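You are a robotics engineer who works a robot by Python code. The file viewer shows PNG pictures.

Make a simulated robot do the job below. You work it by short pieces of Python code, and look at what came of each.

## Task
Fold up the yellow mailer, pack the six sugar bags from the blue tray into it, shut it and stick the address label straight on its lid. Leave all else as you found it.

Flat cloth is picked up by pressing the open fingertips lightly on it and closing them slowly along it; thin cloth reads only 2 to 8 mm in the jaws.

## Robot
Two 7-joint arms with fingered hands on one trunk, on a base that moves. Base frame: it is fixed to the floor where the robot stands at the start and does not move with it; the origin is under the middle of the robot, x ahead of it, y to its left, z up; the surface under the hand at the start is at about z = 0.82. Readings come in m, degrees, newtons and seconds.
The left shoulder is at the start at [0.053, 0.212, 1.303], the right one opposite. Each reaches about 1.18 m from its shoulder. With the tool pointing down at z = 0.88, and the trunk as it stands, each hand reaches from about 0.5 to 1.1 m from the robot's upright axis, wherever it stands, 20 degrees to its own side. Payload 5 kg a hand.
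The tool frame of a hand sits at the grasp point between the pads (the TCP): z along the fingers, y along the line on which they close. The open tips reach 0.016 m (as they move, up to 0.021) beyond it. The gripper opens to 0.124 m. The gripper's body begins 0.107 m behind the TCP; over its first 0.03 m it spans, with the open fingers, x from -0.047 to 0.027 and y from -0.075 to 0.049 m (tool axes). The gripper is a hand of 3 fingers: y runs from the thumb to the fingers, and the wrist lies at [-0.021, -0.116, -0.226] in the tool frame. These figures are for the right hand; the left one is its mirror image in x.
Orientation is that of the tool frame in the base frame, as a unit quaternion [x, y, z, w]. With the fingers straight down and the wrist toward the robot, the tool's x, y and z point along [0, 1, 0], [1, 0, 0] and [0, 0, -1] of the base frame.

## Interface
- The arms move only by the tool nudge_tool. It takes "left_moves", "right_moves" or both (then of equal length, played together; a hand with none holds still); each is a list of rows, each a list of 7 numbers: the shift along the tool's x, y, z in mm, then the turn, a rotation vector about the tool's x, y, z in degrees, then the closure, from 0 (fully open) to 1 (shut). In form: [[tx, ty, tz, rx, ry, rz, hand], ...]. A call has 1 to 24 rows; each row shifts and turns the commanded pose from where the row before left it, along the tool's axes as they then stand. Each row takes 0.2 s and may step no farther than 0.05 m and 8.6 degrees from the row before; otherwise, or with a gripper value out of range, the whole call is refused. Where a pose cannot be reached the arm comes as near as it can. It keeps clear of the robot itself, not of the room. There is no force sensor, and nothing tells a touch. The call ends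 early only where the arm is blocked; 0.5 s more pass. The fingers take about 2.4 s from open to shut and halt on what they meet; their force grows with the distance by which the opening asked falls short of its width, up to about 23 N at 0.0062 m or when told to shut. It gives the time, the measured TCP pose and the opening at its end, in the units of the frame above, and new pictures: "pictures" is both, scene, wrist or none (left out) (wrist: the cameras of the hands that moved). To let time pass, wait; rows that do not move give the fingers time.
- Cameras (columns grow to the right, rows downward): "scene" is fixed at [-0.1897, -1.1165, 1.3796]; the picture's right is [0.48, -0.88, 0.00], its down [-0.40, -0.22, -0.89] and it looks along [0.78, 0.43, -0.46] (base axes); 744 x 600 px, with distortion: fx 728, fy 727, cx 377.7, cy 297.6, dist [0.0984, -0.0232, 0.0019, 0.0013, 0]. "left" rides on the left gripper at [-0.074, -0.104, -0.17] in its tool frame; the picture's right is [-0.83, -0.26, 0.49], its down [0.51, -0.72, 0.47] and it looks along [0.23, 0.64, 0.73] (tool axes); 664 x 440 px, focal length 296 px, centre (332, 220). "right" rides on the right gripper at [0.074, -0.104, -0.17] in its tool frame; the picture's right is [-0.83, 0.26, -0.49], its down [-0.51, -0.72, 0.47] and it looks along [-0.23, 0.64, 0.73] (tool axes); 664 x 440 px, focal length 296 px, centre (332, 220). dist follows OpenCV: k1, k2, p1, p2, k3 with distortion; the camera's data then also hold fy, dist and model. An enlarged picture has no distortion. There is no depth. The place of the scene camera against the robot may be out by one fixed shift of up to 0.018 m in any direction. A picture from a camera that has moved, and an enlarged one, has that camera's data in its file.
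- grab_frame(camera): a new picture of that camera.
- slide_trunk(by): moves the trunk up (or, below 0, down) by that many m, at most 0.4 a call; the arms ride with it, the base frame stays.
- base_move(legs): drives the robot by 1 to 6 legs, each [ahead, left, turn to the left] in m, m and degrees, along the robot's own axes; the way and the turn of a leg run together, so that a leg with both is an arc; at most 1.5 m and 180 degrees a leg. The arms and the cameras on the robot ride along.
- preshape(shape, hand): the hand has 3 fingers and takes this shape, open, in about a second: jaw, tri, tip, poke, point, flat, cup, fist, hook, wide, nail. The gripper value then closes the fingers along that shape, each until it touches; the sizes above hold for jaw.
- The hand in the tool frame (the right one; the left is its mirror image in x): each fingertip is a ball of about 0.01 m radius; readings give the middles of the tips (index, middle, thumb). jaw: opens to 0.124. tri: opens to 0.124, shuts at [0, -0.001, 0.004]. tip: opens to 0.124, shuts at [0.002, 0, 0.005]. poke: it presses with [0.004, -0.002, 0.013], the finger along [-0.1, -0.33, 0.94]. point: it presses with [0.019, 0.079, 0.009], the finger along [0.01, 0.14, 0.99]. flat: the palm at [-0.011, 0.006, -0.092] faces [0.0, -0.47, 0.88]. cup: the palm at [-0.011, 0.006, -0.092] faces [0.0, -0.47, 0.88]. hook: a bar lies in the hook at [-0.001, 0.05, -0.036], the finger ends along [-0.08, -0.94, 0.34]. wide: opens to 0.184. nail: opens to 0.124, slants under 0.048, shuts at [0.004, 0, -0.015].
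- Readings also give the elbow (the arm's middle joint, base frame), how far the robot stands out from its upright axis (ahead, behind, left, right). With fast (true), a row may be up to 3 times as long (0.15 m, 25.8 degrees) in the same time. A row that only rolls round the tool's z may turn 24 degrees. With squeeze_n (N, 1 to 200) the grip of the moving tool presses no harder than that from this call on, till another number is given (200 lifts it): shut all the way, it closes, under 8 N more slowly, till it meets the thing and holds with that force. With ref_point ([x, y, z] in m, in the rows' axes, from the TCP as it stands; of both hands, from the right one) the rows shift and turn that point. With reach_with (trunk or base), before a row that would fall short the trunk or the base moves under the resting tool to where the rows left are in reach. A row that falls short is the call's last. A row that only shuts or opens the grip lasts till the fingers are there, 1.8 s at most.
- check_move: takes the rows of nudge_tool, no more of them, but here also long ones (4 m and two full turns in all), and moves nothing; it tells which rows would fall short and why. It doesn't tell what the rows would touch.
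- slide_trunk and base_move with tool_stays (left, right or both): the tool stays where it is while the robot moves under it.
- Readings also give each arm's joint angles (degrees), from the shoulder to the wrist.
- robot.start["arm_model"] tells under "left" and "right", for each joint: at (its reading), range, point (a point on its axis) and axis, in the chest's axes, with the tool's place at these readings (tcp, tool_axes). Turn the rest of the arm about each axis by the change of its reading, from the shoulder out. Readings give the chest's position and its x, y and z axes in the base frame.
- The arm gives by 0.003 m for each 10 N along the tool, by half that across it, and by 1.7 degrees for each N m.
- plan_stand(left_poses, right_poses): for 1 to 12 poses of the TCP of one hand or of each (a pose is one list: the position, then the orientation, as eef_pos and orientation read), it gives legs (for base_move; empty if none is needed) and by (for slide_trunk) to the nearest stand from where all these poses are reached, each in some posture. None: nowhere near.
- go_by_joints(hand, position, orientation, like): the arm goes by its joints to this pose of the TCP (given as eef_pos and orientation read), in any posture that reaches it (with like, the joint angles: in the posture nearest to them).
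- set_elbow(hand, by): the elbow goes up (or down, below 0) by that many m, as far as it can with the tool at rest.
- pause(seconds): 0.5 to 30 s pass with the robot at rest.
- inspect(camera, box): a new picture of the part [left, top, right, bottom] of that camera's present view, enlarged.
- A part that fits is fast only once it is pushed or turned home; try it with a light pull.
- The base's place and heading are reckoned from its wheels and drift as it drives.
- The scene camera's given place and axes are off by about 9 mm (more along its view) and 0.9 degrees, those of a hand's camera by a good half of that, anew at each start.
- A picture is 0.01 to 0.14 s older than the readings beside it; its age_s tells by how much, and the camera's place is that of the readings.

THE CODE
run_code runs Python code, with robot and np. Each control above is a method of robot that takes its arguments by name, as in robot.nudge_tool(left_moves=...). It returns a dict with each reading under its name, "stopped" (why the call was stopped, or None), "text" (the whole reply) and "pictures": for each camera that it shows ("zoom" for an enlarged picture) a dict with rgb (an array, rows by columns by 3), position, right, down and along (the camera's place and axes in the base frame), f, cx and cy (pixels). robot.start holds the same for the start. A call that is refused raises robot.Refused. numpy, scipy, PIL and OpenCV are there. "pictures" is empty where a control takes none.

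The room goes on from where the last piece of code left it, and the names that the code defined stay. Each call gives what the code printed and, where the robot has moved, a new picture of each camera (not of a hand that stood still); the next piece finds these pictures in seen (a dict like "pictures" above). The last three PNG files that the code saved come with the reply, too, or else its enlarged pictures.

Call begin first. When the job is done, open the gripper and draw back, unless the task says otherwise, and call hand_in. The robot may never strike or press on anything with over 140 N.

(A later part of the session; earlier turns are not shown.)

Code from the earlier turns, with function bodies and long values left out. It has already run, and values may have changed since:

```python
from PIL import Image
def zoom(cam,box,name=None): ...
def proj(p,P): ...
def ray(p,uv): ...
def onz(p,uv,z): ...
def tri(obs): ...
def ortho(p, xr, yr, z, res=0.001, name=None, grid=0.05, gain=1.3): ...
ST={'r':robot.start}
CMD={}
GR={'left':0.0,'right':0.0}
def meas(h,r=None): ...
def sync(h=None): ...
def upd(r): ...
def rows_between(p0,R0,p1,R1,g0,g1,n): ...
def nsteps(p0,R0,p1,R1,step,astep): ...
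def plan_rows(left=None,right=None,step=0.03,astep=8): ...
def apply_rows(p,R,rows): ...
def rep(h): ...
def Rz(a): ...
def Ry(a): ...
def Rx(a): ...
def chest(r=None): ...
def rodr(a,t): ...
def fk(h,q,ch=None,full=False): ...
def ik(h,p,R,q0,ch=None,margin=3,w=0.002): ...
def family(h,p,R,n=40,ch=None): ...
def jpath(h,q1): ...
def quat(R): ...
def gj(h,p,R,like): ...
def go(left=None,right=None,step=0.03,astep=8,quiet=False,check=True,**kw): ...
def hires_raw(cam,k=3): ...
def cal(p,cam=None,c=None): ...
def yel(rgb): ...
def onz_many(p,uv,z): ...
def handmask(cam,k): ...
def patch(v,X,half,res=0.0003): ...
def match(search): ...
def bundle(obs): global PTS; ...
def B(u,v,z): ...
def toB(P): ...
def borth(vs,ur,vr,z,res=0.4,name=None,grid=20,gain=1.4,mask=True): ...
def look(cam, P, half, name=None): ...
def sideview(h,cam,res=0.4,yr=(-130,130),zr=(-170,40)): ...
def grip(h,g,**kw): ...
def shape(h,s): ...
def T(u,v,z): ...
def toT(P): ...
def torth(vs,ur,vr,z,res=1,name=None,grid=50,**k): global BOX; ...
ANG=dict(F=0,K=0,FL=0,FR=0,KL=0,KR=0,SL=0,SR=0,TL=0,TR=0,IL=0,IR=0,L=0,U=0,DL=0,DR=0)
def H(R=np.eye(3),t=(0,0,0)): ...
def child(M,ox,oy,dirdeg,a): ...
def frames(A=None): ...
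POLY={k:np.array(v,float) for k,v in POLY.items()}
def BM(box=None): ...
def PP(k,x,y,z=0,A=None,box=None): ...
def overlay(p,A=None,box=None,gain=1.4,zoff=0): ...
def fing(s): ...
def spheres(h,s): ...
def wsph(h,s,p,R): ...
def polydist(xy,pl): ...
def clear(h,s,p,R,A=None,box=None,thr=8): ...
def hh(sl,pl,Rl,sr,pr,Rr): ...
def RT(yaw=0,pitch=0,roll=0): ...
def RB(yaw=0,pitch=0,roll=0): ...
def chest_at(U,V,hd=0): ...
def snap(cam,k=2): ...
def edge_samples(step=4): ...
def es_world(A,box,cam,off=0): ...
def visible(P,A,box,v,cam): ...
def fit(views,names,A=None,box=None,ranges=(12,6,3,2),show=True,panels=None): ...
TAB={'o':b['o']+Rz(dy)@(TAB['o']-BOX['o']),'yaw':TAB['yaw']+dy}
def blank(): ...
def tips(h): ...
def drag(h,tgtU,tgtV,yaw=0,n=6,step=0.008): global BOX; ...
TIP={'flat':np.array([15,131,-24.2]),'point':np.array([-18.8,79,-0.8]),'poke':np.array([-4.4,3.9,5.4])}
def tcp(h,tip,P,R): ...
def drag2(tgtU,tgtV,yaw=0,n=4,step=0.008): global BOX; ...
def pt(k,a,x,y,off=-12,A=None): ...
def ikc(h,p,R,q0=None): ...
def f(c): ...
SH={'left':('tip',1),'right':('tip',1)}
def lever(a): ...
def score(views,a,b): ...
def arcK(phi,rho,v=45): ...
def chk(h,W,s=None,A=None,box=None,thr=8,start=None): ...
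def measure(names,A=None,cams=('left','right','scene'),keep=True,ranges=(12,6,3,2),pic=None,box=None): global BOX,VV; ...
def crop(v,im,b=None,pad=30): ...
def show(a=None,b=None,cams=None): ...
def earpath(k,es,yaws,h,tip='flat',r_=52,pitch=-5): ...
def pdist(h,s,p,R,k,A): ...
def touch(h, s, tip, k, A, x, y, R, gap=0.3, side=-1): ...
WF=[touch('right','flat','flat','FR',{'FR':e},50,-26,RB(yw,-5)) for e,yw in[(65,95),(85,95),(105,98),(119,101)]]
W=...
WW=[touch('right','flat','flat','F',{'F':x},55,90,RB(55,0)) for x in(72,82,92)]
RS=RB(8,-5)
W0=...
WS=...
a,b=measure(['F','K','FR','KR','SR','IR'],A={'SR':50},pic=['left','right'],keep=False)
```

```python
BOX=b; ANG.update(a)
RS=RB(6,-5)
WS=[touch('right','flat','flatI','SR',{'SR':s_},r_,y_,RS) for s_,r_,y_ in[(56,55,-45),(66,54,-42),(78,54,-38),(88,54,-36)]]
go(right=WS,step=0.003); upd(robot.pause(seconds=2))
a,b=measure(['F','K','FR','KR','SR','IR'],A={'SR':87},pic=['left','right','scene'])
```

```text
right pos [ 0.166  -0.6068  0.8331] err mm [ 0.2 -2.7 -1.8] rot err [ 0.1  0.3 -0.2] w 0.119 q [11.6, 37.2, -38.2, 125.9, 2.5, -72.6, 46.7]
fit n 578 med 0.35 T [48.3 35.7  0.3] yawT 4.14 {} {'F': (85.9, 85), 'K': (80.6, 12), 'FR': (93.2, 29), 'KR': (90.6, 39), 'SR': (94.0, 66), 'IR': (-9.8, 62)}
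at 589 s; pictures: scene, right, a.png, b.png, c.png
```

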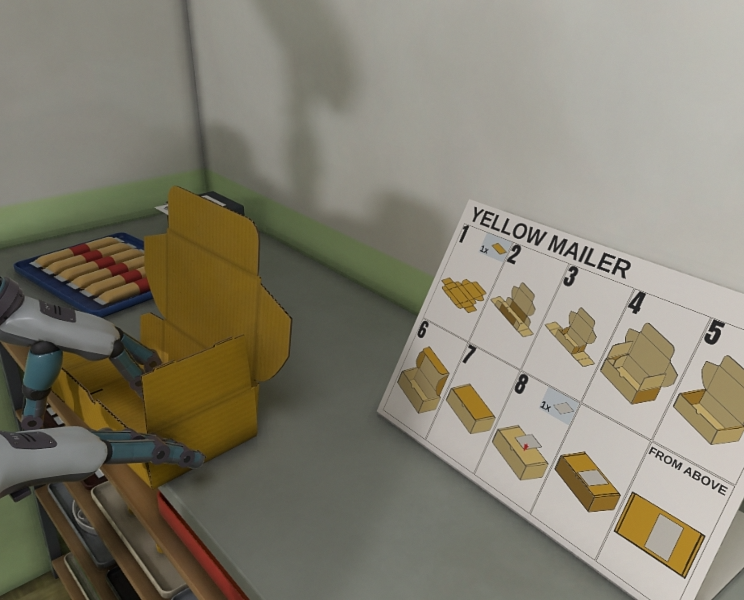

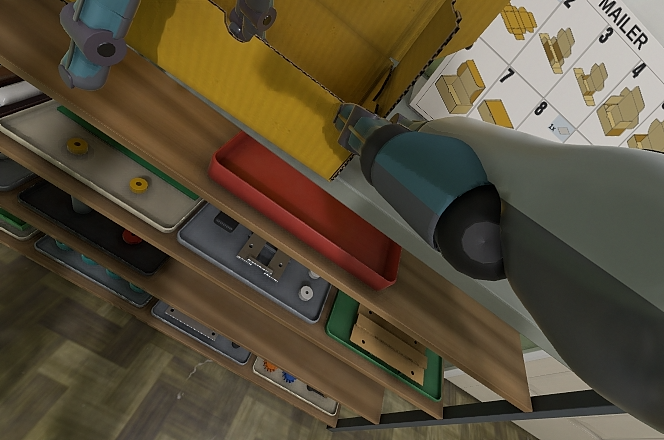

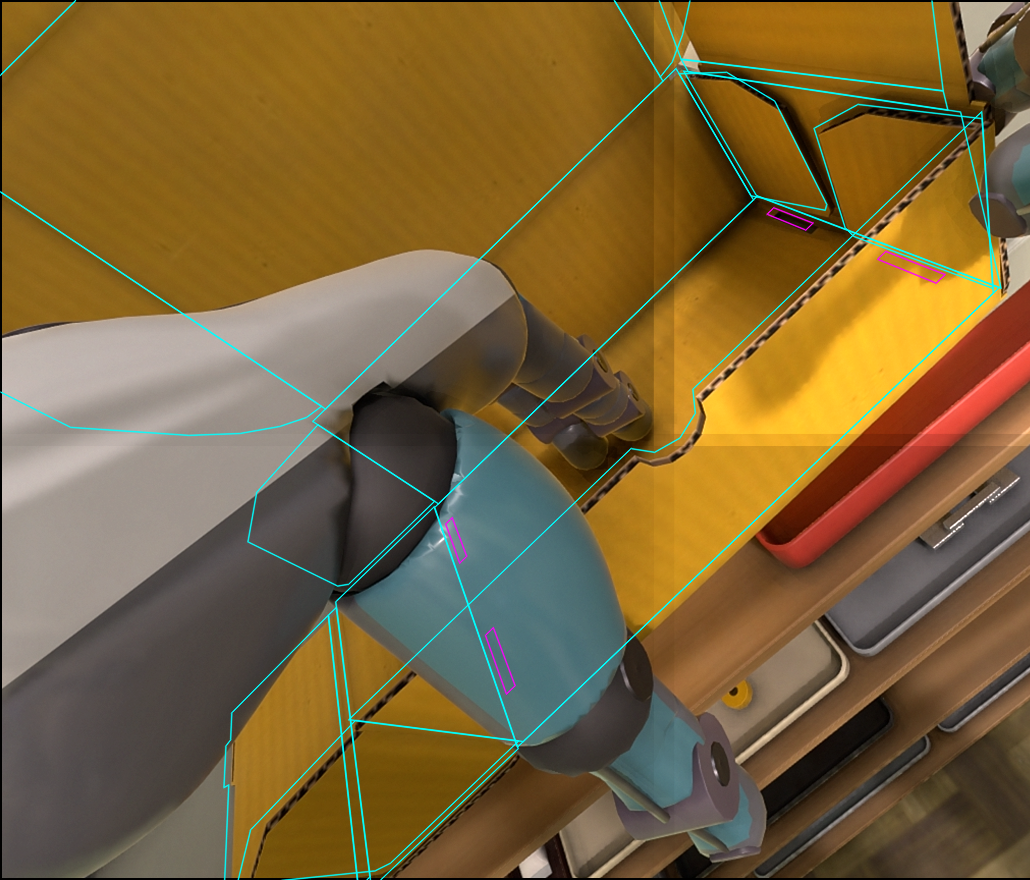

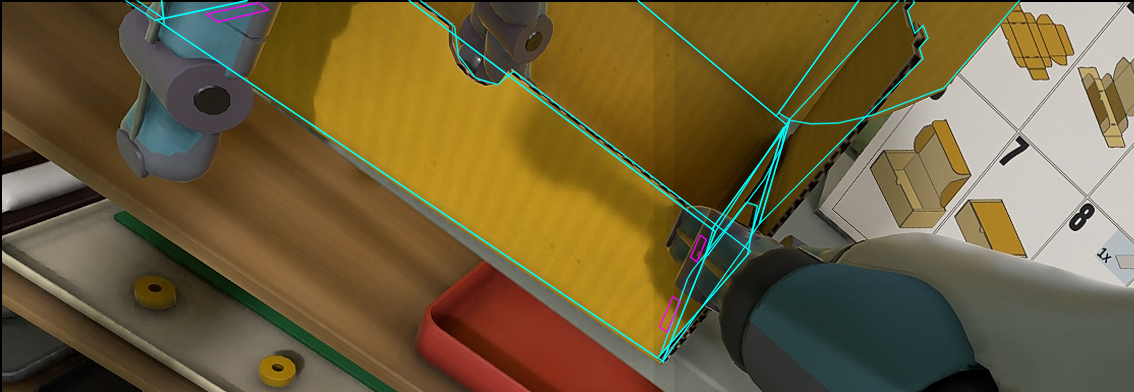

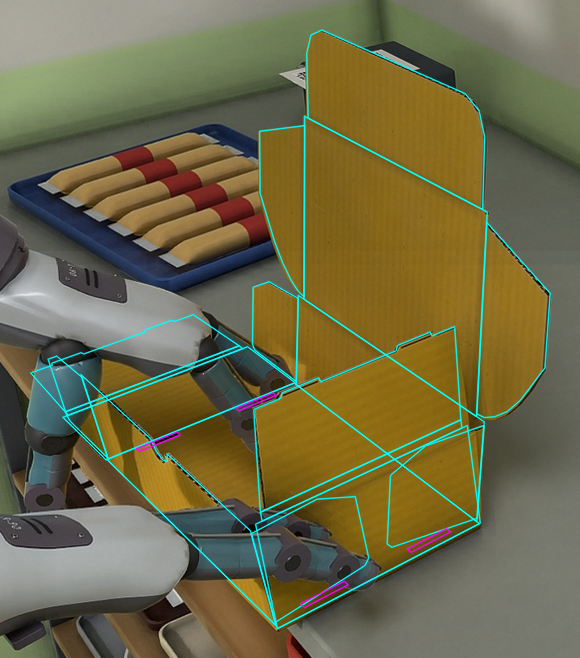

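```python
cur=toB(CMD['right'][0]+CMD['right'][1]@(TIP['flatI']*[-1,1,1])/1000); print(cur)
go(right=[tcp('right','flatI',B(-45,-160,50),RS),tcp('right','flatI',B(-50,-205,35),RS),tcp('right','flatI',B(-70,-240,70),RB(25,-5))],step=0.008)
go(right=[(B(0,-300,130),RB(85,-25))]); shape('right','jaw'); SH['right']='jaw0'
grip('right',0.55); upd(robot.pause(seconds=0.7)); SH['right']=('jaw',0.55); print(ST['r']['right_fingertips'])
a,b=measure(['z','F','K','L','FR','KR','SR','IR'],A={'SR':62,'IR':0},pic=['left','right'],ranges=(16,10,6,3,2)); rep('left')
```

```text
[ -50.8217 -124.5874   55.0658]
right pos [ 0.1127 -0.7588  0.8504] err mm [-1.4 -3.   0.5] rot err [-0.4  0.   0. ] w 0.1191 q [13.8, 66.2, -36.7, 120.6, 38.6, -39.2, 22.6]
right pos [ 0.2752 -0.8076  0.9504] err mm [ 0.4 -2.7  0.6] rot err [0.1 0.1 0.4] w 0.1191 q [48.2, 47.3, -42.0, 74.7, 120.0, -76.4, -84.4]
[[0.0073, 0.0378, 0.0045], [-0.0147, 0.0372, 0.0048], [-0.0003, -0.0389, 0.0042]]
fit n 728 med 0.17 T [48.6 35.8  0.3] yawT 3.93 {} {'F': (85.5, 117), 'K': (81.4, 6), 'L': (0.3, 7), 'FR': (92.9, 34), 'KR': (90.1, 32), 'SR': (65.5, 58), 'IR': (1.8, 66)}
left pos [ 0.3214 -0.4648  0.8366] err mm [ 0.  -2.4  4.8] rot err [-0.7 -1.  -0.3] w 0.1169 q [35.2, 37.2, -55.6, 113.3, 15.5, -69.3, 48.4]
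at 608 s; pictures: scene, right, a.png, b.png
```

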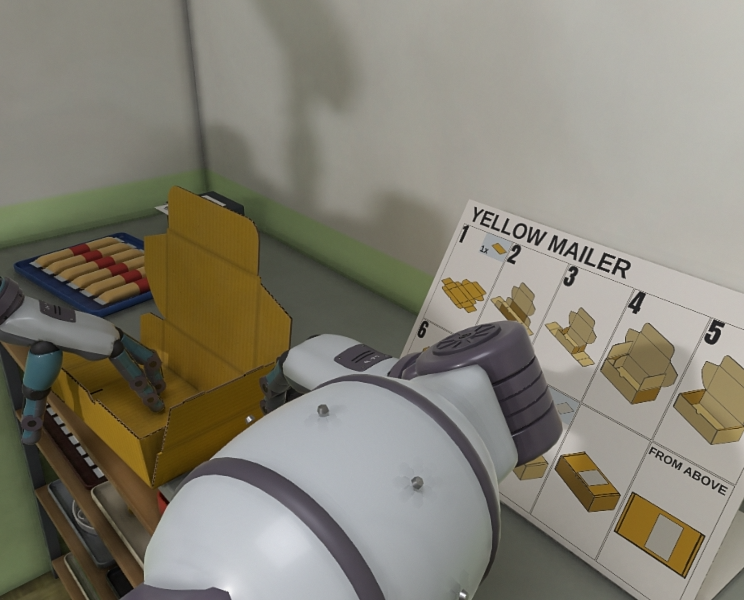

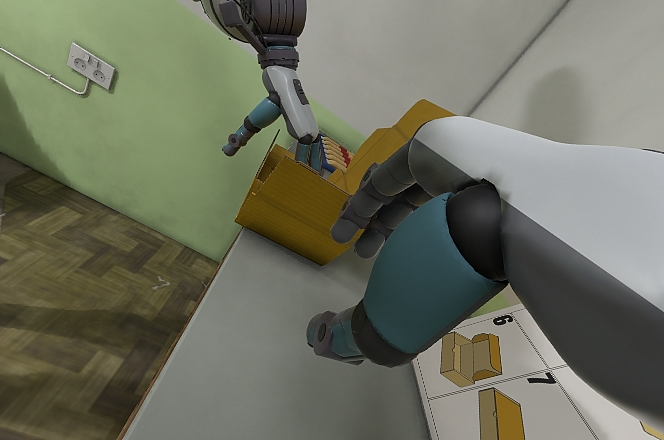

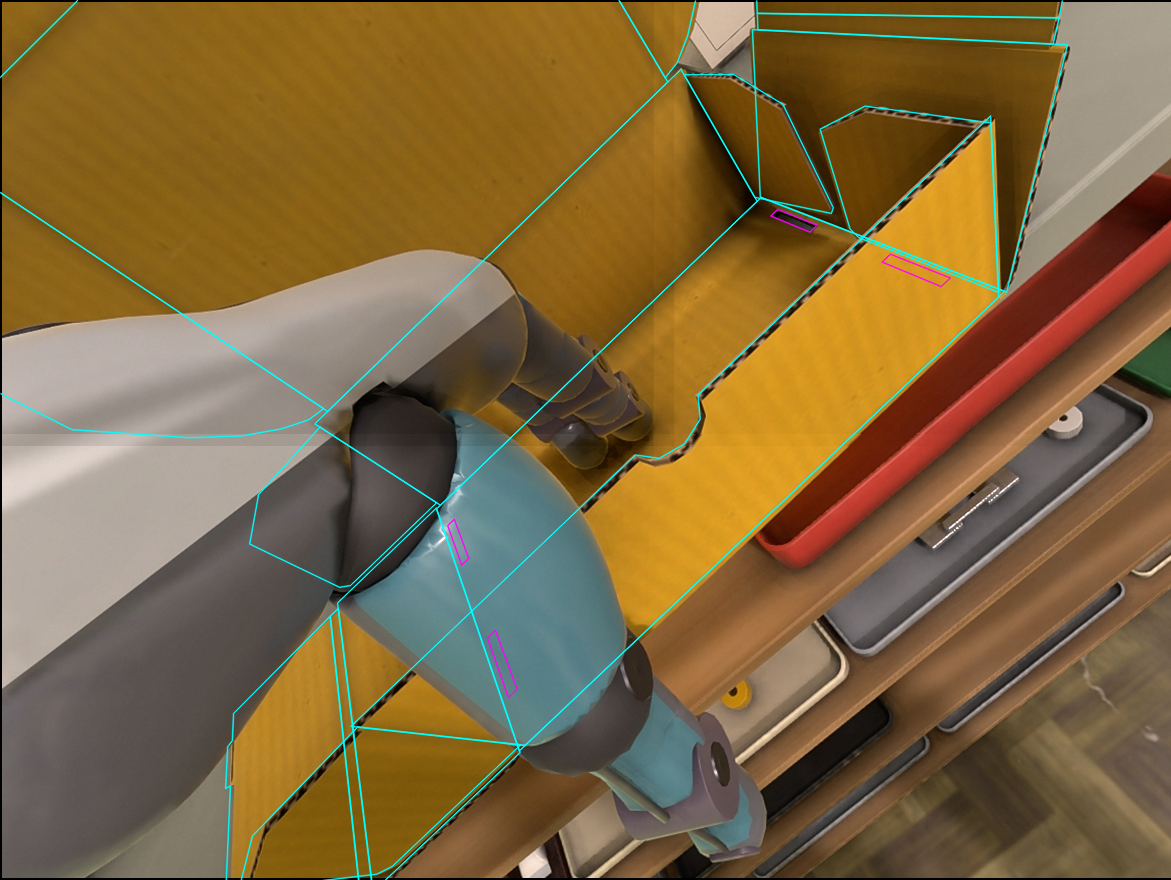

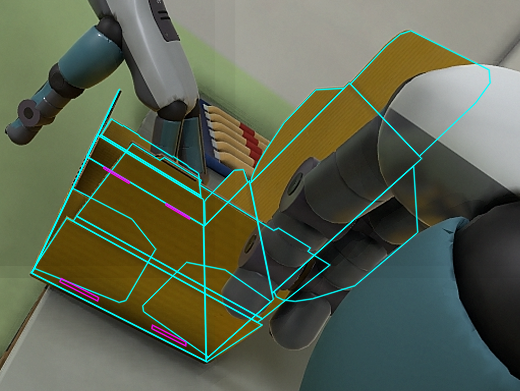

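```python
def rollpose(h,S,psi,r_,thumb_z=None,tilt=25,g=0.53,u0=0,ts=-13.5,fo=11.5):
    n='R' if h=='right' else 'L'; sg=-1 if h=='right' else 1
    A={'S'+n:S,'T'+n:psi/2,'I'+n:psi/2}
    Fp=toB(PP('I'+n,r_,0,-fo,A)); f=np.array([115.3-sg*Fp[1],Fp[2]])
    if thumb_z is not None:
        t=np.array([ts,thumb_z]); d=f-t; D=np.linalg.norm(d); tilt=np.degrees(np.arctan2(d[1],d[0])); g=float(np.clip((143.5-D)/122.5,0,1))
    R=RB(-sg*90,-tilt)
    P=B(u0,sg*(115.3-f[0]),f[1])-R@np.array([0,71.5-61.5*g,5])/1000
    return (P,R,g),A,tilt
def rollchk(h,L):
    o='left' if h=='right' else 'right'
    for (P,R,g),A,tilt in L:
        x=hh(('jaw',g),P,R,SH[o],*CMD[o]) if h=='left' else hh(SH[o],*CMD[o],('jaw',g),P,R)
        print({k:round(v) for k,v in A.items()},round(tilt),round(g,2),np.round(toB(P)),clear(h,('jaw',g),P,R,A=A,thr=6),x,ikc(h,P,R),{k:v for k,v in clear(o,SH[o],*meas(o),A=A,thr=15).items() if k[0] in 'SIT'})
L1=[rollpose('right',S,psi,52) for S,psi in[(55,0),(65,2),(78,12),(89,20),(90,35),(90,50),(90,65)]]
L2=[rollpose('right',90,78,54,tilt=25)]+[rollpose('right',90,psi,r_,tz) for psi,r_,tz in[(90,55,56),(105,55,52),(120,55,48),(135,55,42),(150,54,33),(163,53,26),(172,52,23),(180,52,22)]]
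rollchk('right',L1+L2)
chk('right',[L1[0][0]])
```

```text
{'SR': 55, 'TR': 0, 'IR': 0} 25 0.53 [   0. -236.   89.] {'IR': (-10.2, 'index1')} (195.5, 'index0', 'middle1') ('ok', [48, 42, -45, 74, 117, -75, -86], [-326, -510, 292]) {}
{'SR': 65, 'TR': 1, 'IR': 1} 25 0.53 [   0. -216.  103.] {'IR': (-11.0, 'middle1')} (177.6, 'palm0', 'middle1') ('ok', [49, 42, -45, 76, 117, -74, -83], [-324, -509, 293]) {}
{'SR': 78, 'TR': 6, 'IR': 6} 25 0.53 [  -0. -180.  117.] {'IR': (-5.9, 'middle1')} (142.3, 'palm0', 'index2') ('ok', [49, 41, -46, 80, 115, -72, -79], [-317, -501, 291]) {}
{'SR': 89, 'TR': 10, 'IR': 10} 25 0.53 [   0. -147.  120.] {'IR': (-0.1, 'index2')} (110.7, 'palm0', 'index2') ('ok', [50, 39, -47, 81, 113, -70, -77], [-310, -490, 286]) {}
{'SR': 90, 'TR': 18, 'IR': 18} 25 0.53 [   0. -131.  116.] {'IR': (-0.0, 'index2')} (94.4, 'palm0', 'index2') ('ok', [50, 38, -48, 82, 113, -69, -76], [-307, -483, 282]) {}
{'SR': 90, 'TR': 25, 'IR': 25} 25 0.53 [   0. -118.  109.] {'IR': (0.0, 'middle2')} (81.5, 'palm0', 'index2') ('ok', [49, 37, -48, 81, 112, -68, -76], [-305, -476, 277]) {}
{'SR': 90, 'TR': 32, 'IR': 32} 25 0.53 [  -0. -107.   98.] {'IR': (0.0, 'middle2')} (70.4, 'index0', 'index2') ('ok', [49, 36, -49, 81, 111, -67, -76], [-304, -469, 272]) {}
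{'SR': 90, 'TR': 39, 'IR': 39} 25 0.53 [  0. -99.  88.] {'SR': (5.7, 'thumb3'), 'IR': (-0.0, 'middle2')} (60.5, 'index0', 'index2') ('ok', [49, 35, -49, 80, 111, -66, -77], [-303, -463, 267]) {}
{'SR': 90, 'TR': 45, 'IR': 45} 24 0.52 [ -0. -94.  77.] {'SR': (2.1, 'thumb3'), 'IR': (-0.0, 'middle2')} (54.0, 'index0', 'index2') ('ok', [49, 35, -50, 80, 110, -66, -77], [-302, -458, 265]) {}
{'SR': 90, 'TR': 52, 'IR': 52} 16 0.54 [  0. -93.  68.] {'SR': (1.9, 'thumb3'), 'IR': (-0.0, 'middle2')} (49.5, 'index0', 'index1') ('ok', [51, 35, -53, 82, 102, -66, -70], [-291, -457, 275]) {}
{'SR': 90, 'TR': 60, 'IR': 60} 8 0.58 [ -0. -93.  58.] {'SR': (1.8, 'thumb3'), 'IR': (-0.0, 'middle2')} (46.5, 'index0', 'index1') ('ok', [53, 34, -56, 83, 94, -67, -64], [-279, -452, 283]) {}
{'SR': 90, 'TR': 68, 'IR': 68} 2 0.63 [ -0. -96.  48.] {'SR': (1.4, 'thumb3'), 'IR': (-0.1, 'middle2')} (44.3, 'index0', 'middle0') ('ok', [54, 33, -58, 84, 88, -69, -60], [-271, -445, 286]) {}
{'SR': 90, 'TR': 75, 'IR': 75} 0 0.71 [  -0. -100.   38.] {'KR': (5.9, 'thumb3'), 'SR': (0.9, 'thumb3'), 'IR': (-0.4, 'middle2')} (47.8, 'index0', 'middle0') ('ok', [54, 33, -58, 83, 86, -69, -60], [-271, -443, 285]) {}
{'SR': 90, 'TR': 82, 'IR': 82} 1 0.8 [   0. -106.   31.] {'KR': (5.0, 'thumb3'), 'SR': (0.3, 'thumb3'), 'IR': (-0.9, 'middle2')} (54.7, 'index0', 'middle0') ('ok', [54, 33, -58, 83, 87, -68, -61], [-273, -445, 283]) {}
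{'SR': 90, 'TR': 86, 'IR': 86} 1 0.86 [  -0. -109.   28.] {'FR': (5.7, 'index2'), 'KR': (4.4, 'thumb3'), 'SR': (-0.1, 'thumb3'), 'IR': (-1.3, 'middle2')} (60.8, 'index1', 'middle0') ('ok', [54, 33, -58, 82, 87, -68, -62], [-275, -446, 283]) {}
{'SR': 90, 'TR': 90, 'IR': 90} -2 0.92 [   0. -113.   26.] {'FR': (-1.7, 'index2'), 'KR': (1.3, 'middle2'), 'SR': (-0.5, 'thumb3'), 'IR': (-1.6, 'middle2')} (64.2, 'index1', 'middle0') ('ok', [54, 33, -59, 83, 85, -69, -60], [-272, -444, 285]) {}
0 {} hh 196 ik ok [48, 42, -45, 74, 117, -75, -86] [-326, -510, 292]
at 608 s; pictures: none, as the robot has not moved
```

```python
L1=[rollpose('right',S,psi,r_,tilt=t) for S,psi,r_,t in[(65,0,58,40),(72,8,57,37),(80,14,55,33),(89,20,53,29),(90,35,52,26),(90,50,52,25),(90,65,53,25)]]
rollchk('right',L1[:4])
P,R,g=L1[0][0]; pre=(P+B(0,-35,0)-B(0,0,0),R,g)
chk('right',[pre,L1[0][0]])
go(right=[pre],step=0.015); SH['right']=('jaw',0.53)
go(right=[l[0] for l in L1],step=0.003,astep=1.5); upd(robot.pause(seconds=1.5))
a,b=measure(['F','K','FR','KR','SR','TR','IR'],A={'SR':90,'TR':33,'IR':33},pic=['left','right'],ranges=(16,10,6,3,2)); rep('left')
```

```text
{'SR': 65, 'TR': 0, 'IR': 0} 40 0.53 [  -0. -216.   98.] {'IR': (-6.8, 'middle1')} (181.8, 'palm0', 'index2') ('ok', [44, 38, -39, 68, 128, -80, -93], [-331, -485, 262]) {}
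{'SR': 72, 'TR': 4, 'IR': 4} 37 0.53 [  -0. -194.  110.] {'IR': (-4.0, 'middle1')} (159.7, 'palm0', 'index2') ('ok', [45, 39, -41, 72, 125, -76, -89], [-329, -489, 267]) {}
{'SR': 80, 'TR': 7, 'IR': 7} 33 0.53 [  -0. -171.  116.] {'IR': (-1.8, 'middle1')} (136.3, 'palm0', 'index2') ('ok', [47, 39, -43, 76, 121, -73, -85], [-323, -490, 273]) {}
{'SR': 89, 'TR': 10, 'IR': 10} 29 0.53 [   0. -146.  118.] {'IR': (-0.1, 'index2')} (110.5, 'palm0', 'index2') ('ok', [48, 38, -46, 80, 117, -70, -80], [-315, -486, 277]) {}
0 {} hh 217 ik ok [45, 39, -39, 65, 129, -83, -95] [-331, -493, 269]
1 {'IR': (-3.5, 'middle1')} hh 183 ik ok [44, 38, -39, 68, 128, -80, -93] [-331, -485, 262]
right pos [ 0.2903 -0.7616  0.9176] err mm [ 0.7 -3.6 -0.3] rot err [ 0.1  0.2 -0.1] w 0.0574 q [45.1, 38.9, -38.3, 64.3, 128.3, -83.1, -94.8]
right pos [ 0.335  -0.6245  0.9176] err mm [-0.1 -3.6 -1. ] rot err [0.1 0.1 0.1] w 0.0584 q [49.4, 36.3, -49.6, 80.5, 112.0, -66.9, -76.8]
fit n 547 med 0.3 T [47.8 36.9  0.3] yawT 3.86 {} {'F': (85.3, 92), 'K': (81.1, 0), 'FR': (97.2, 16), 'KR': (93.0, 11), 'SR': (89.1, 59), 'TR': (70.1, 0), 'IR': (-4.5, 79)}
left pos [ 0.3219 -0.4637  0.8367] err mm [ 0.5 -1.3  4.9] rot err [-0.7 -1.  -0.3] w 0.1171 q [35.1, 37.2, -55.7, 113.2, 15.5, -69.2, 48.4]
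at 633 s; pictures: scene, right, a.png, b.png
```

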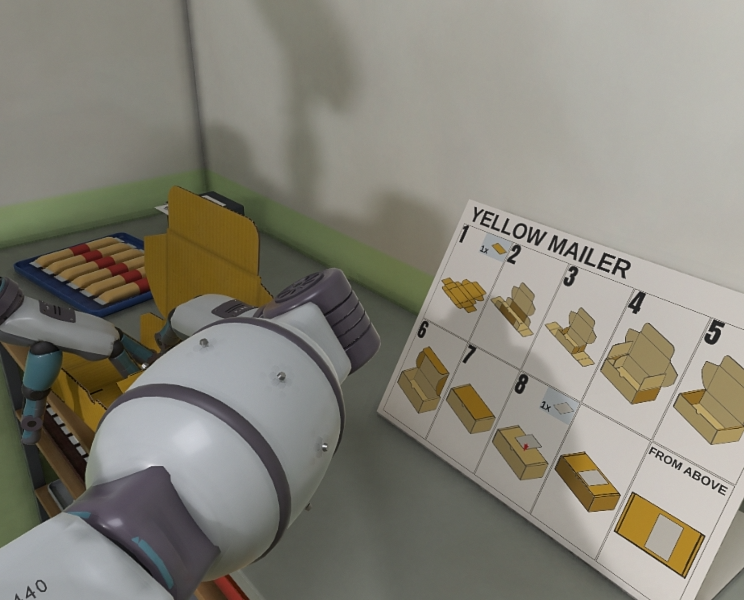

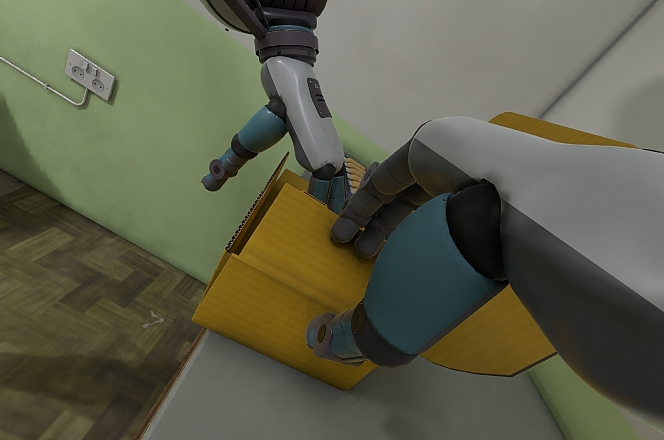

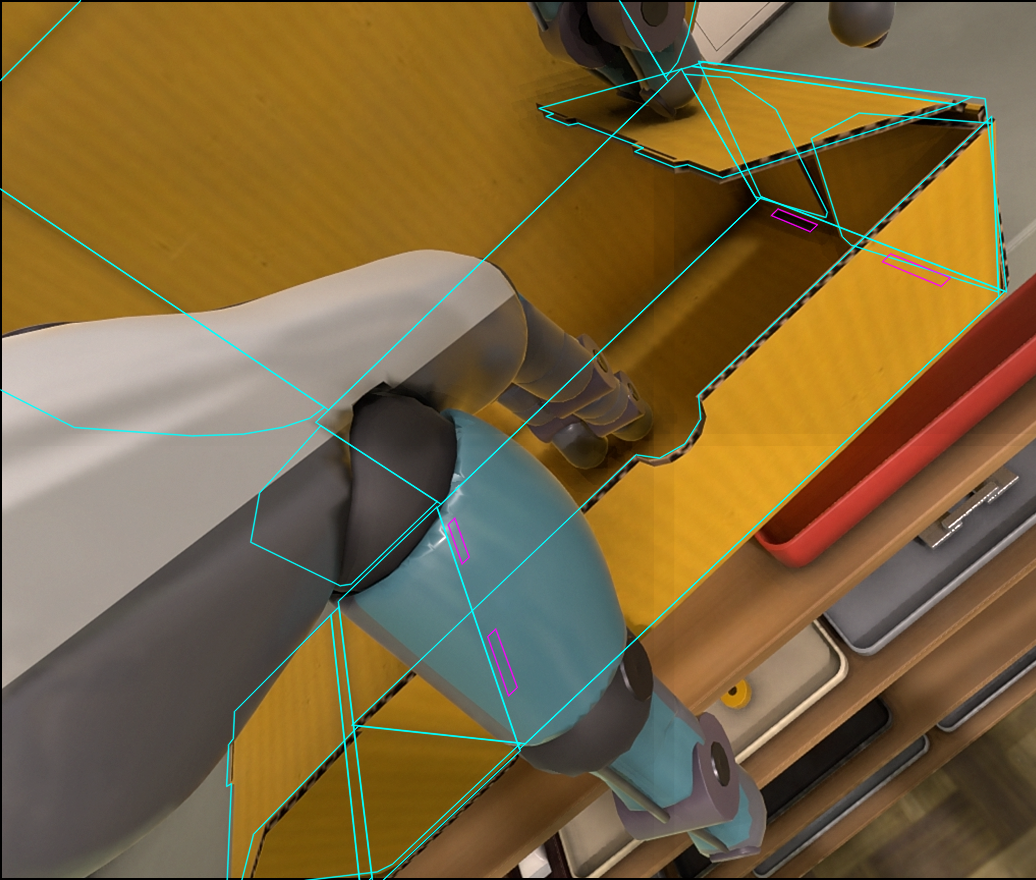

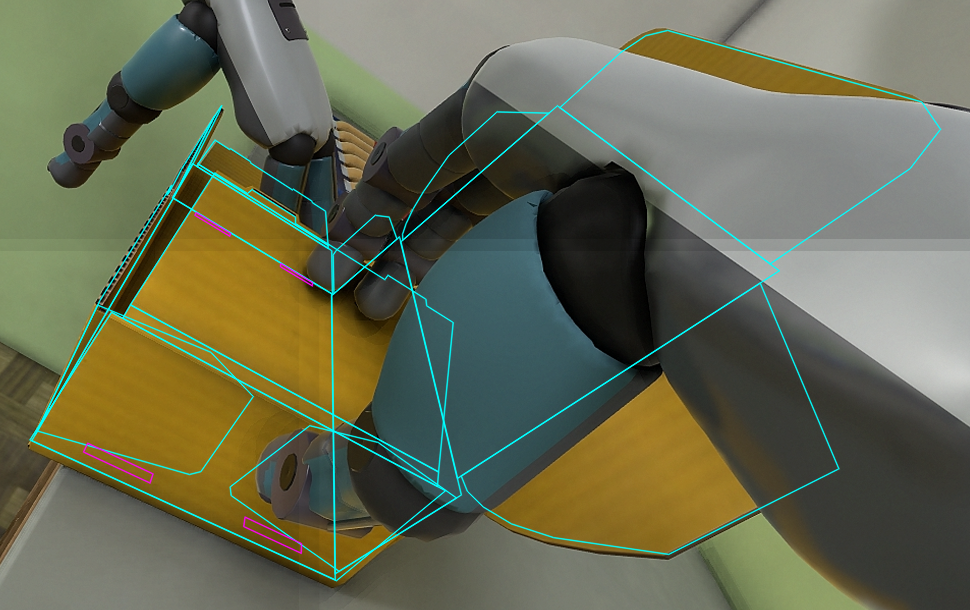

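```python
def shifted(w,du=0,dv=0,dz=0): return (w[0]+B(du,dv,dz)-B(0,0,0),)+tuple(w[1:])
L2=[rollpose('right',90,78,54,tilt=25)]+[rollpose('right',90,psi,r_,tz,ts=-12.5) for psi,r_,tz in[(90,55,56),(98,55,54),(105,55,52),(112,55,50),(120,55,48),(128,55,45),(135,55,42)]]
go(right=[shifted(l[0],dv=2.5) for l in L2],step=0.003,astep=1.5); upd(robot.pause(seconds=1.5)); SH['right']=('jaw',GR['right'])
print(toB(tips('right')))
a,b=measure(['F','SR','TR','IR'],A={'SR':90,'TR':85,'IR':50},pic=['left','right'],ranges=(10,6,3,2)); rep('left')
```

```text
right pos [ 0.3386 -0.6098  0.8666] err mm [-0.4 -3.3 -1.4] rot err [-0.   0.2 -0.1] w 0.043 q [56.7, 34.1, -62.3, 83.6, 90.5, -65.9, -59.6]
[[  -7.9198  -64.5986   42.0124]
 [  15.4812  -62.9182   42.6269]
 [   0.793  -128.5534   42.2547]]
fit n 250 med 0.39 T [41.3 38.2  0.3] yawT 4.25 {} {'F': (89.4, 60), 'SR': (90.4, 14), 'TR': (61.9, 0), 'IR': (54.9, 6)}
left pos [ 0.3217 -0.4648  0.8355] err mm [ 0.3 -2.4  3.7] rot err [-0.7 -0.9 -0.3] w 0.1165 q [35.1, 37.2, -55.7, 113.1, 15.6, -69.2, 48.3]
at 649 s; pictures: scene, right, a.png, b.png
```

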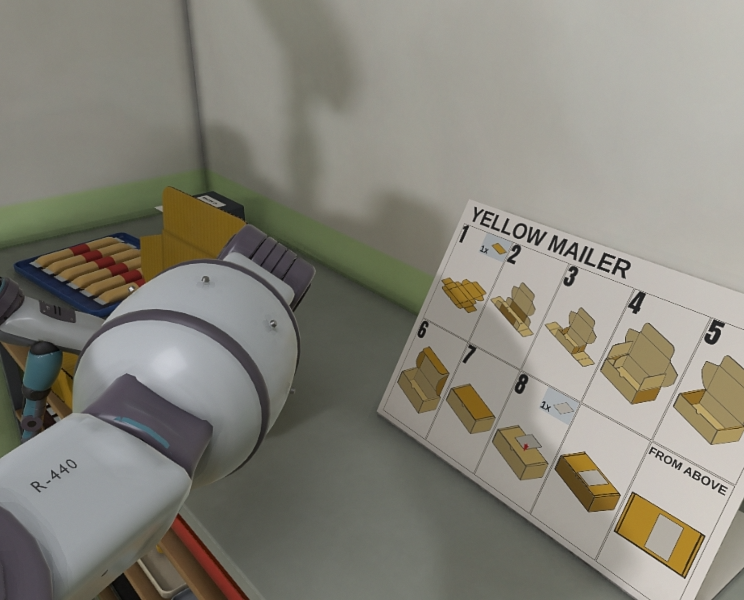

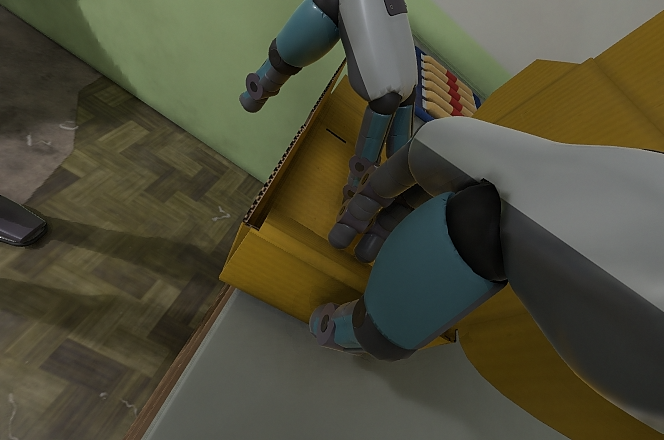

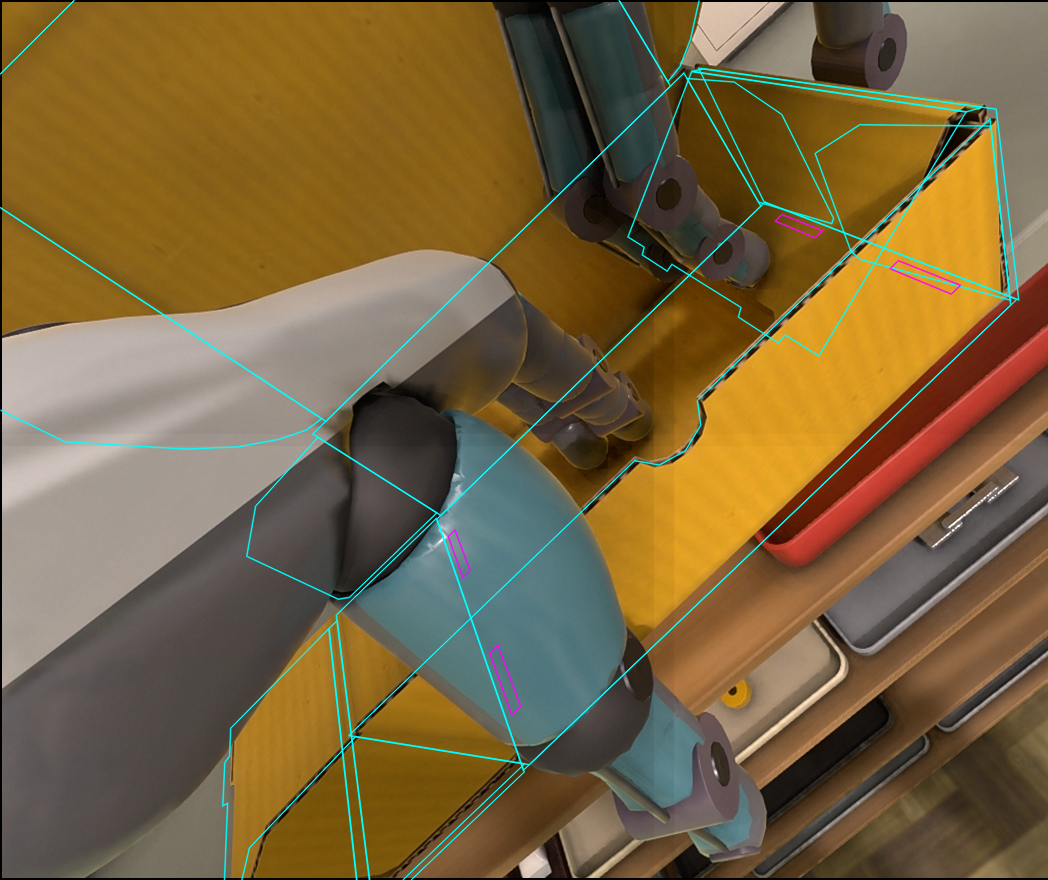

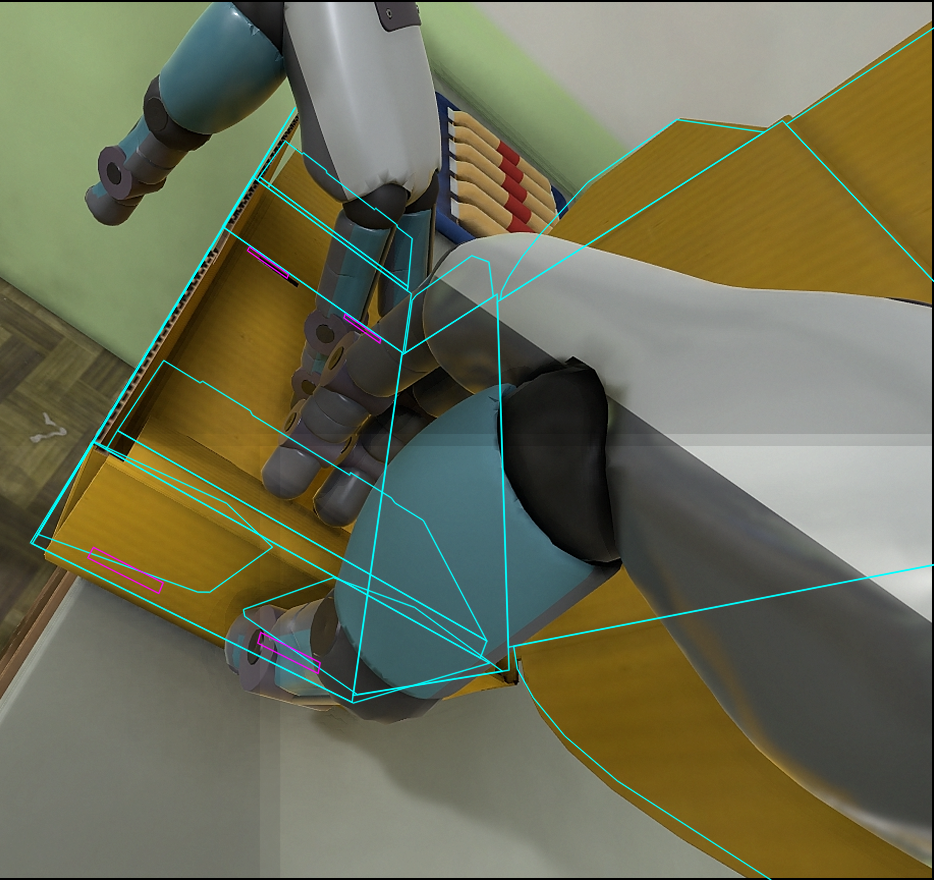

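```python
BOX={'o':T(47.8,36.9,0.3),'yaw':TAB['yaw']+3.86}; ANG.update(F=85.5,SR=90,TR=90,IR=45)
z=look('left',B(0,-80,40),0.07); z['rgb']=np.clip(z['rgb']*1.3,0,255).astype(np.uint8)
Image.fromarray(np.vstack([np.clip(z['rgb']*1.4,0,255).astype(np.uint8),overlay(z)])).save('a.png')
print(toB(tips('right')))
```

```text
[[  -7.8866  -64.5868   41.994 ]
 [  15.5145  -62.9082   42.6085]
 [   0.8214 -128.5423   42.2363]]
at 652 s; pictures: a.png
```

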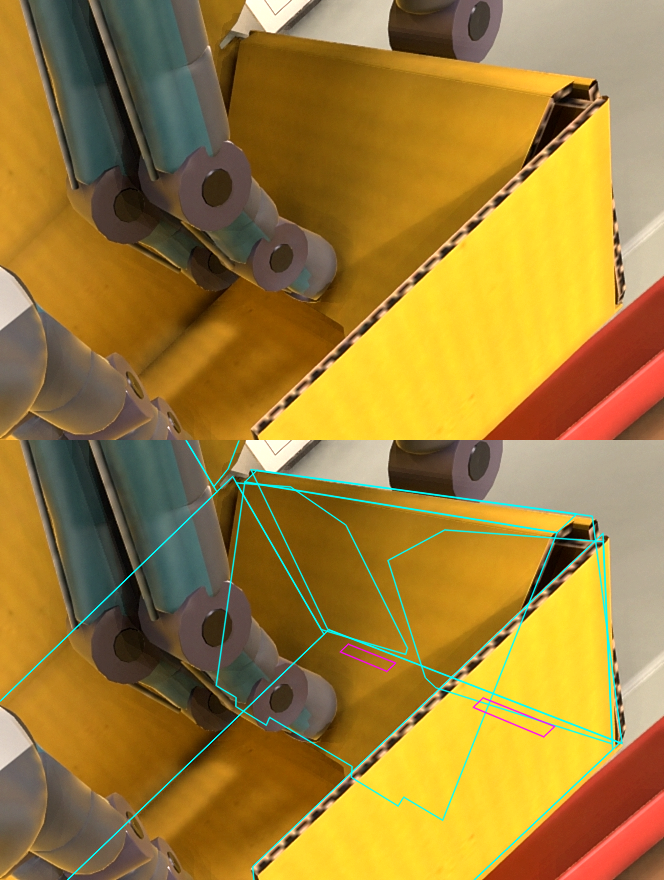

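```python
def rollpose(h,S,psi,r_,thumb_z=None,tilt=25,g=0.53,u0=0,ts=-12.5,fo=11.5):
    n='R' if h=='right' else 'L'; sg=-1 if h=='right' else 1
    A={'S'+n:S,'T'+n:min(psi,90),'I'+n:max(0,psi-90)}
    Fp=toB(PP('I'+n,r_,0,-fo,A)); f=np.array([115.3-sg*Fp[1],Fp[2]])
    if thumb_z is not None:
        t=np.array([ts,thumb_z]); d=f-t; D=np.linalg.norm(d); tilt=np.degrees(np.arctan2(d[1],d[0])); g=float(np.clip((143.5-D)/122.5,0,1))
    R=RB(-sg*90,-tilt)
    P=B(u0,sg*(115.3-f[0]),f[1])-R@np.array([0,71.5-61.5*g,5])/1000
    return (P,R,g),A,tilt
L3=[rollpose('right',90,psi,r_,tz) for psi,r_,tz in[(140,53,39),(145,53,36),(150,52,33),(155,52,30),(160,52,28),(165,51,26)]]
go(right=[shifted(l[0],dv=2.5) for l in L3],step=0.002,astep=1.5,squeeze_n=200); upd(robot.pause(seconds=1.5)); SH['right']=('jaw',GR['right'])
print(toB(tips('right')),GR['right'])
def zz(cam,P,half,name,A=None,gain=1.5):
    z=look(cam,P,half); im=np.hstack([np.clip(z['rgb']*gain,0,255).astype(np.uint8),overlay(z,A,gain=gain)]); Image.fromarray(im).save(name); return z
z=zz('left',B(0,-95,35),0.06,'a.png',{'IR':75})
z=zz('right',B(-20,-105,45),0.07,'b.png',{'IR':75})
```

```text
right pos [ 0.3349 -0.6204  0.8535] err mm [-0.6 -3.5  2.3] rot err [ 0.1 -0.2 -0.1] w 0.0222 q [56.1, 34.3, -62.4, 82.6, 89.9, -65.7, -60.9]
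[[  -6.6558  -86.3579   24.8446]
 [  15.4452  -85.5113   25.4842]
 [   0.1664 -126.4029   26.2152]] 0.8235599700021746
at 661 s; pictures: scene, right, a.png, b.png
```

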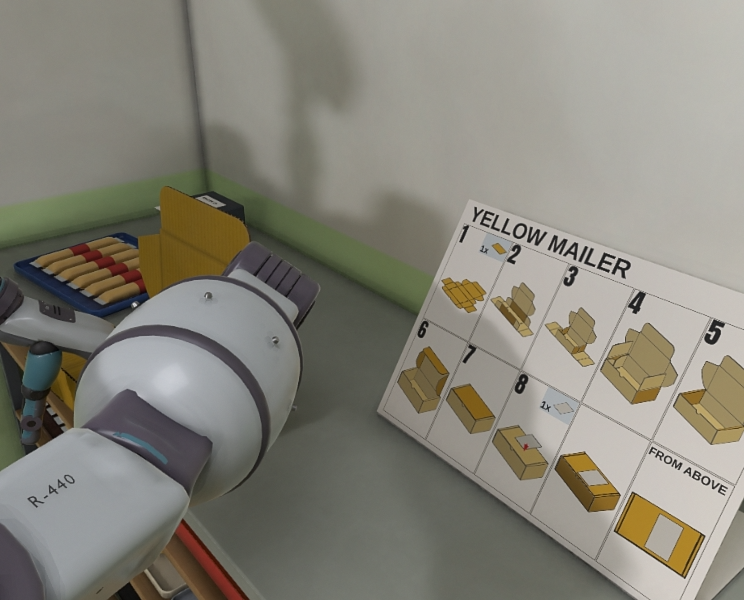

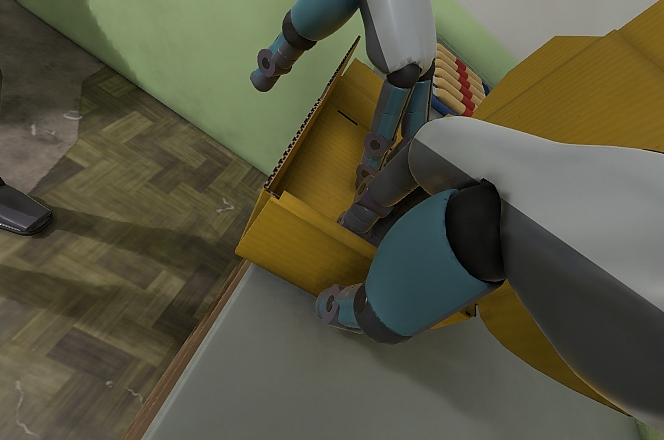

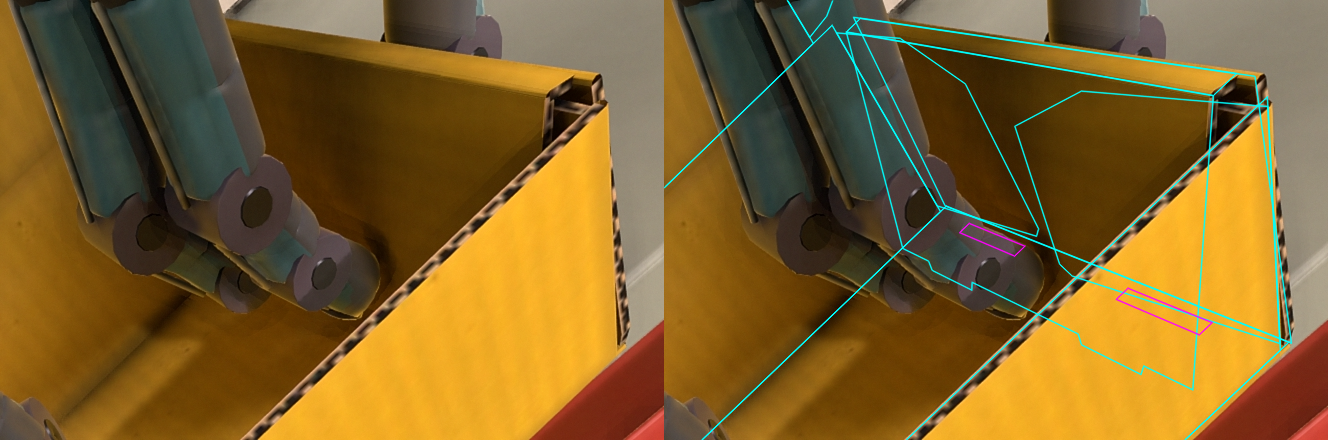

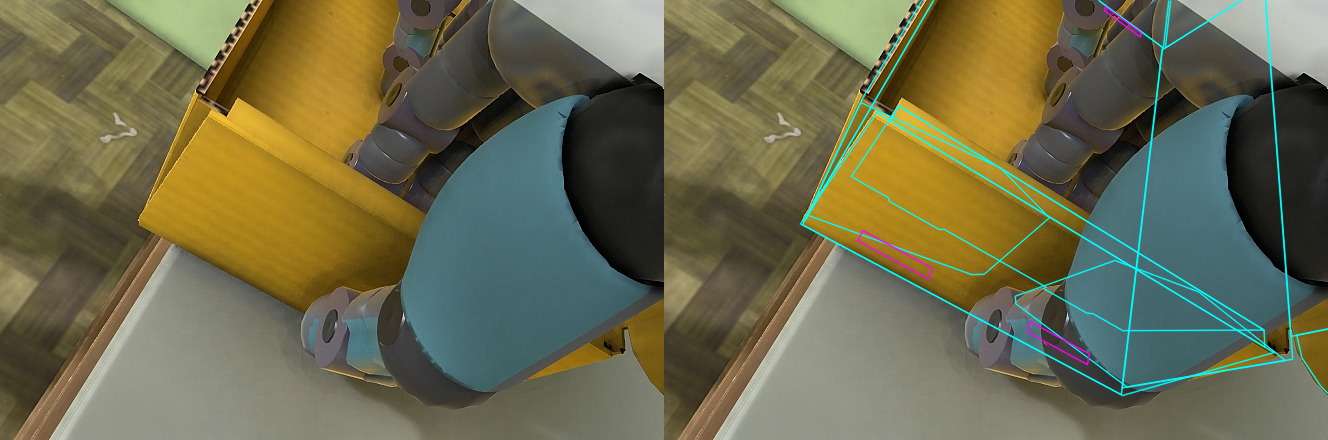

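```python
L4=[rollpose('right',90,psi,r_,tz) for psi,r_,tz in[(169,51,24),(173,51,23),(177,51,22),(180,51,22)]]
for l in L4:
    go(right=[shifted(l[0],dv=2.0)],step=0.002,astep=1.5,quiet=True); upd(robot.pause(seconds=0.7))
    print(l[1],round(GR['right'],3),ST['r']['right_width'],toB(tips('right')).round(1).tolist())
grip('right',0.97); upd(robot.pause(seconds=1)); print(ST['r']['right_width'],toB(tips('right')).round(1).tolist()); rep('left')
SH['right']=('jaw',0.92)
z=zz('left',B(0,-95,35),0.06,'a.png',{'IR':90})
z=zz('right',B(-20,-105,45),0.07,'b.png',{'IR':90})
```

```text
{'SR': 90, 'TR': 90, 'IR': 79} 0.85 0.0173 [[-6.2, -89.4, 23.6], [18.2, -89.8, 24.6], [1.3, -128.0, 23.9]]
{'SR': 90, 'TR': 90, 'IR': 83} 0.878 0.0155 [[-8.0, -92.3, 21.7], [16.6, -92.8, 21.4], [0.3, -127.4, 23.2]]
{'SR': 90, 'TR': 90, 'IR': 87} 0.906 0.0131 [[-7.0, -93.7, 22.0], [17.6, -92.7, 23.3], [1.5, -125.0, 23.7]]
{'SR': 90, 'TR': 90, 'IR': 90} 0.928 0.0104 [[-6.9, -99.6, 23.5], [16.3, -99.7, 22.4], [0.9, -126.3, 23.5]]
0.0085 [[-7.7, -100.3, 22.4], [16.7, -100.3, 22.4], [0.8, -123.3, 22.9]]
left pos [ 0.3219 -0.4649  0.8371] err mm [ 0.5 -2.5  5.3] rot err [-0.7 -1.  -0.4] w 0.117 q [35.1, 37.2, -55.7, 113.2, 15.6, -69.2, 48.4]
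at 676 s; pictures: scene, right, a.png, b.png
```

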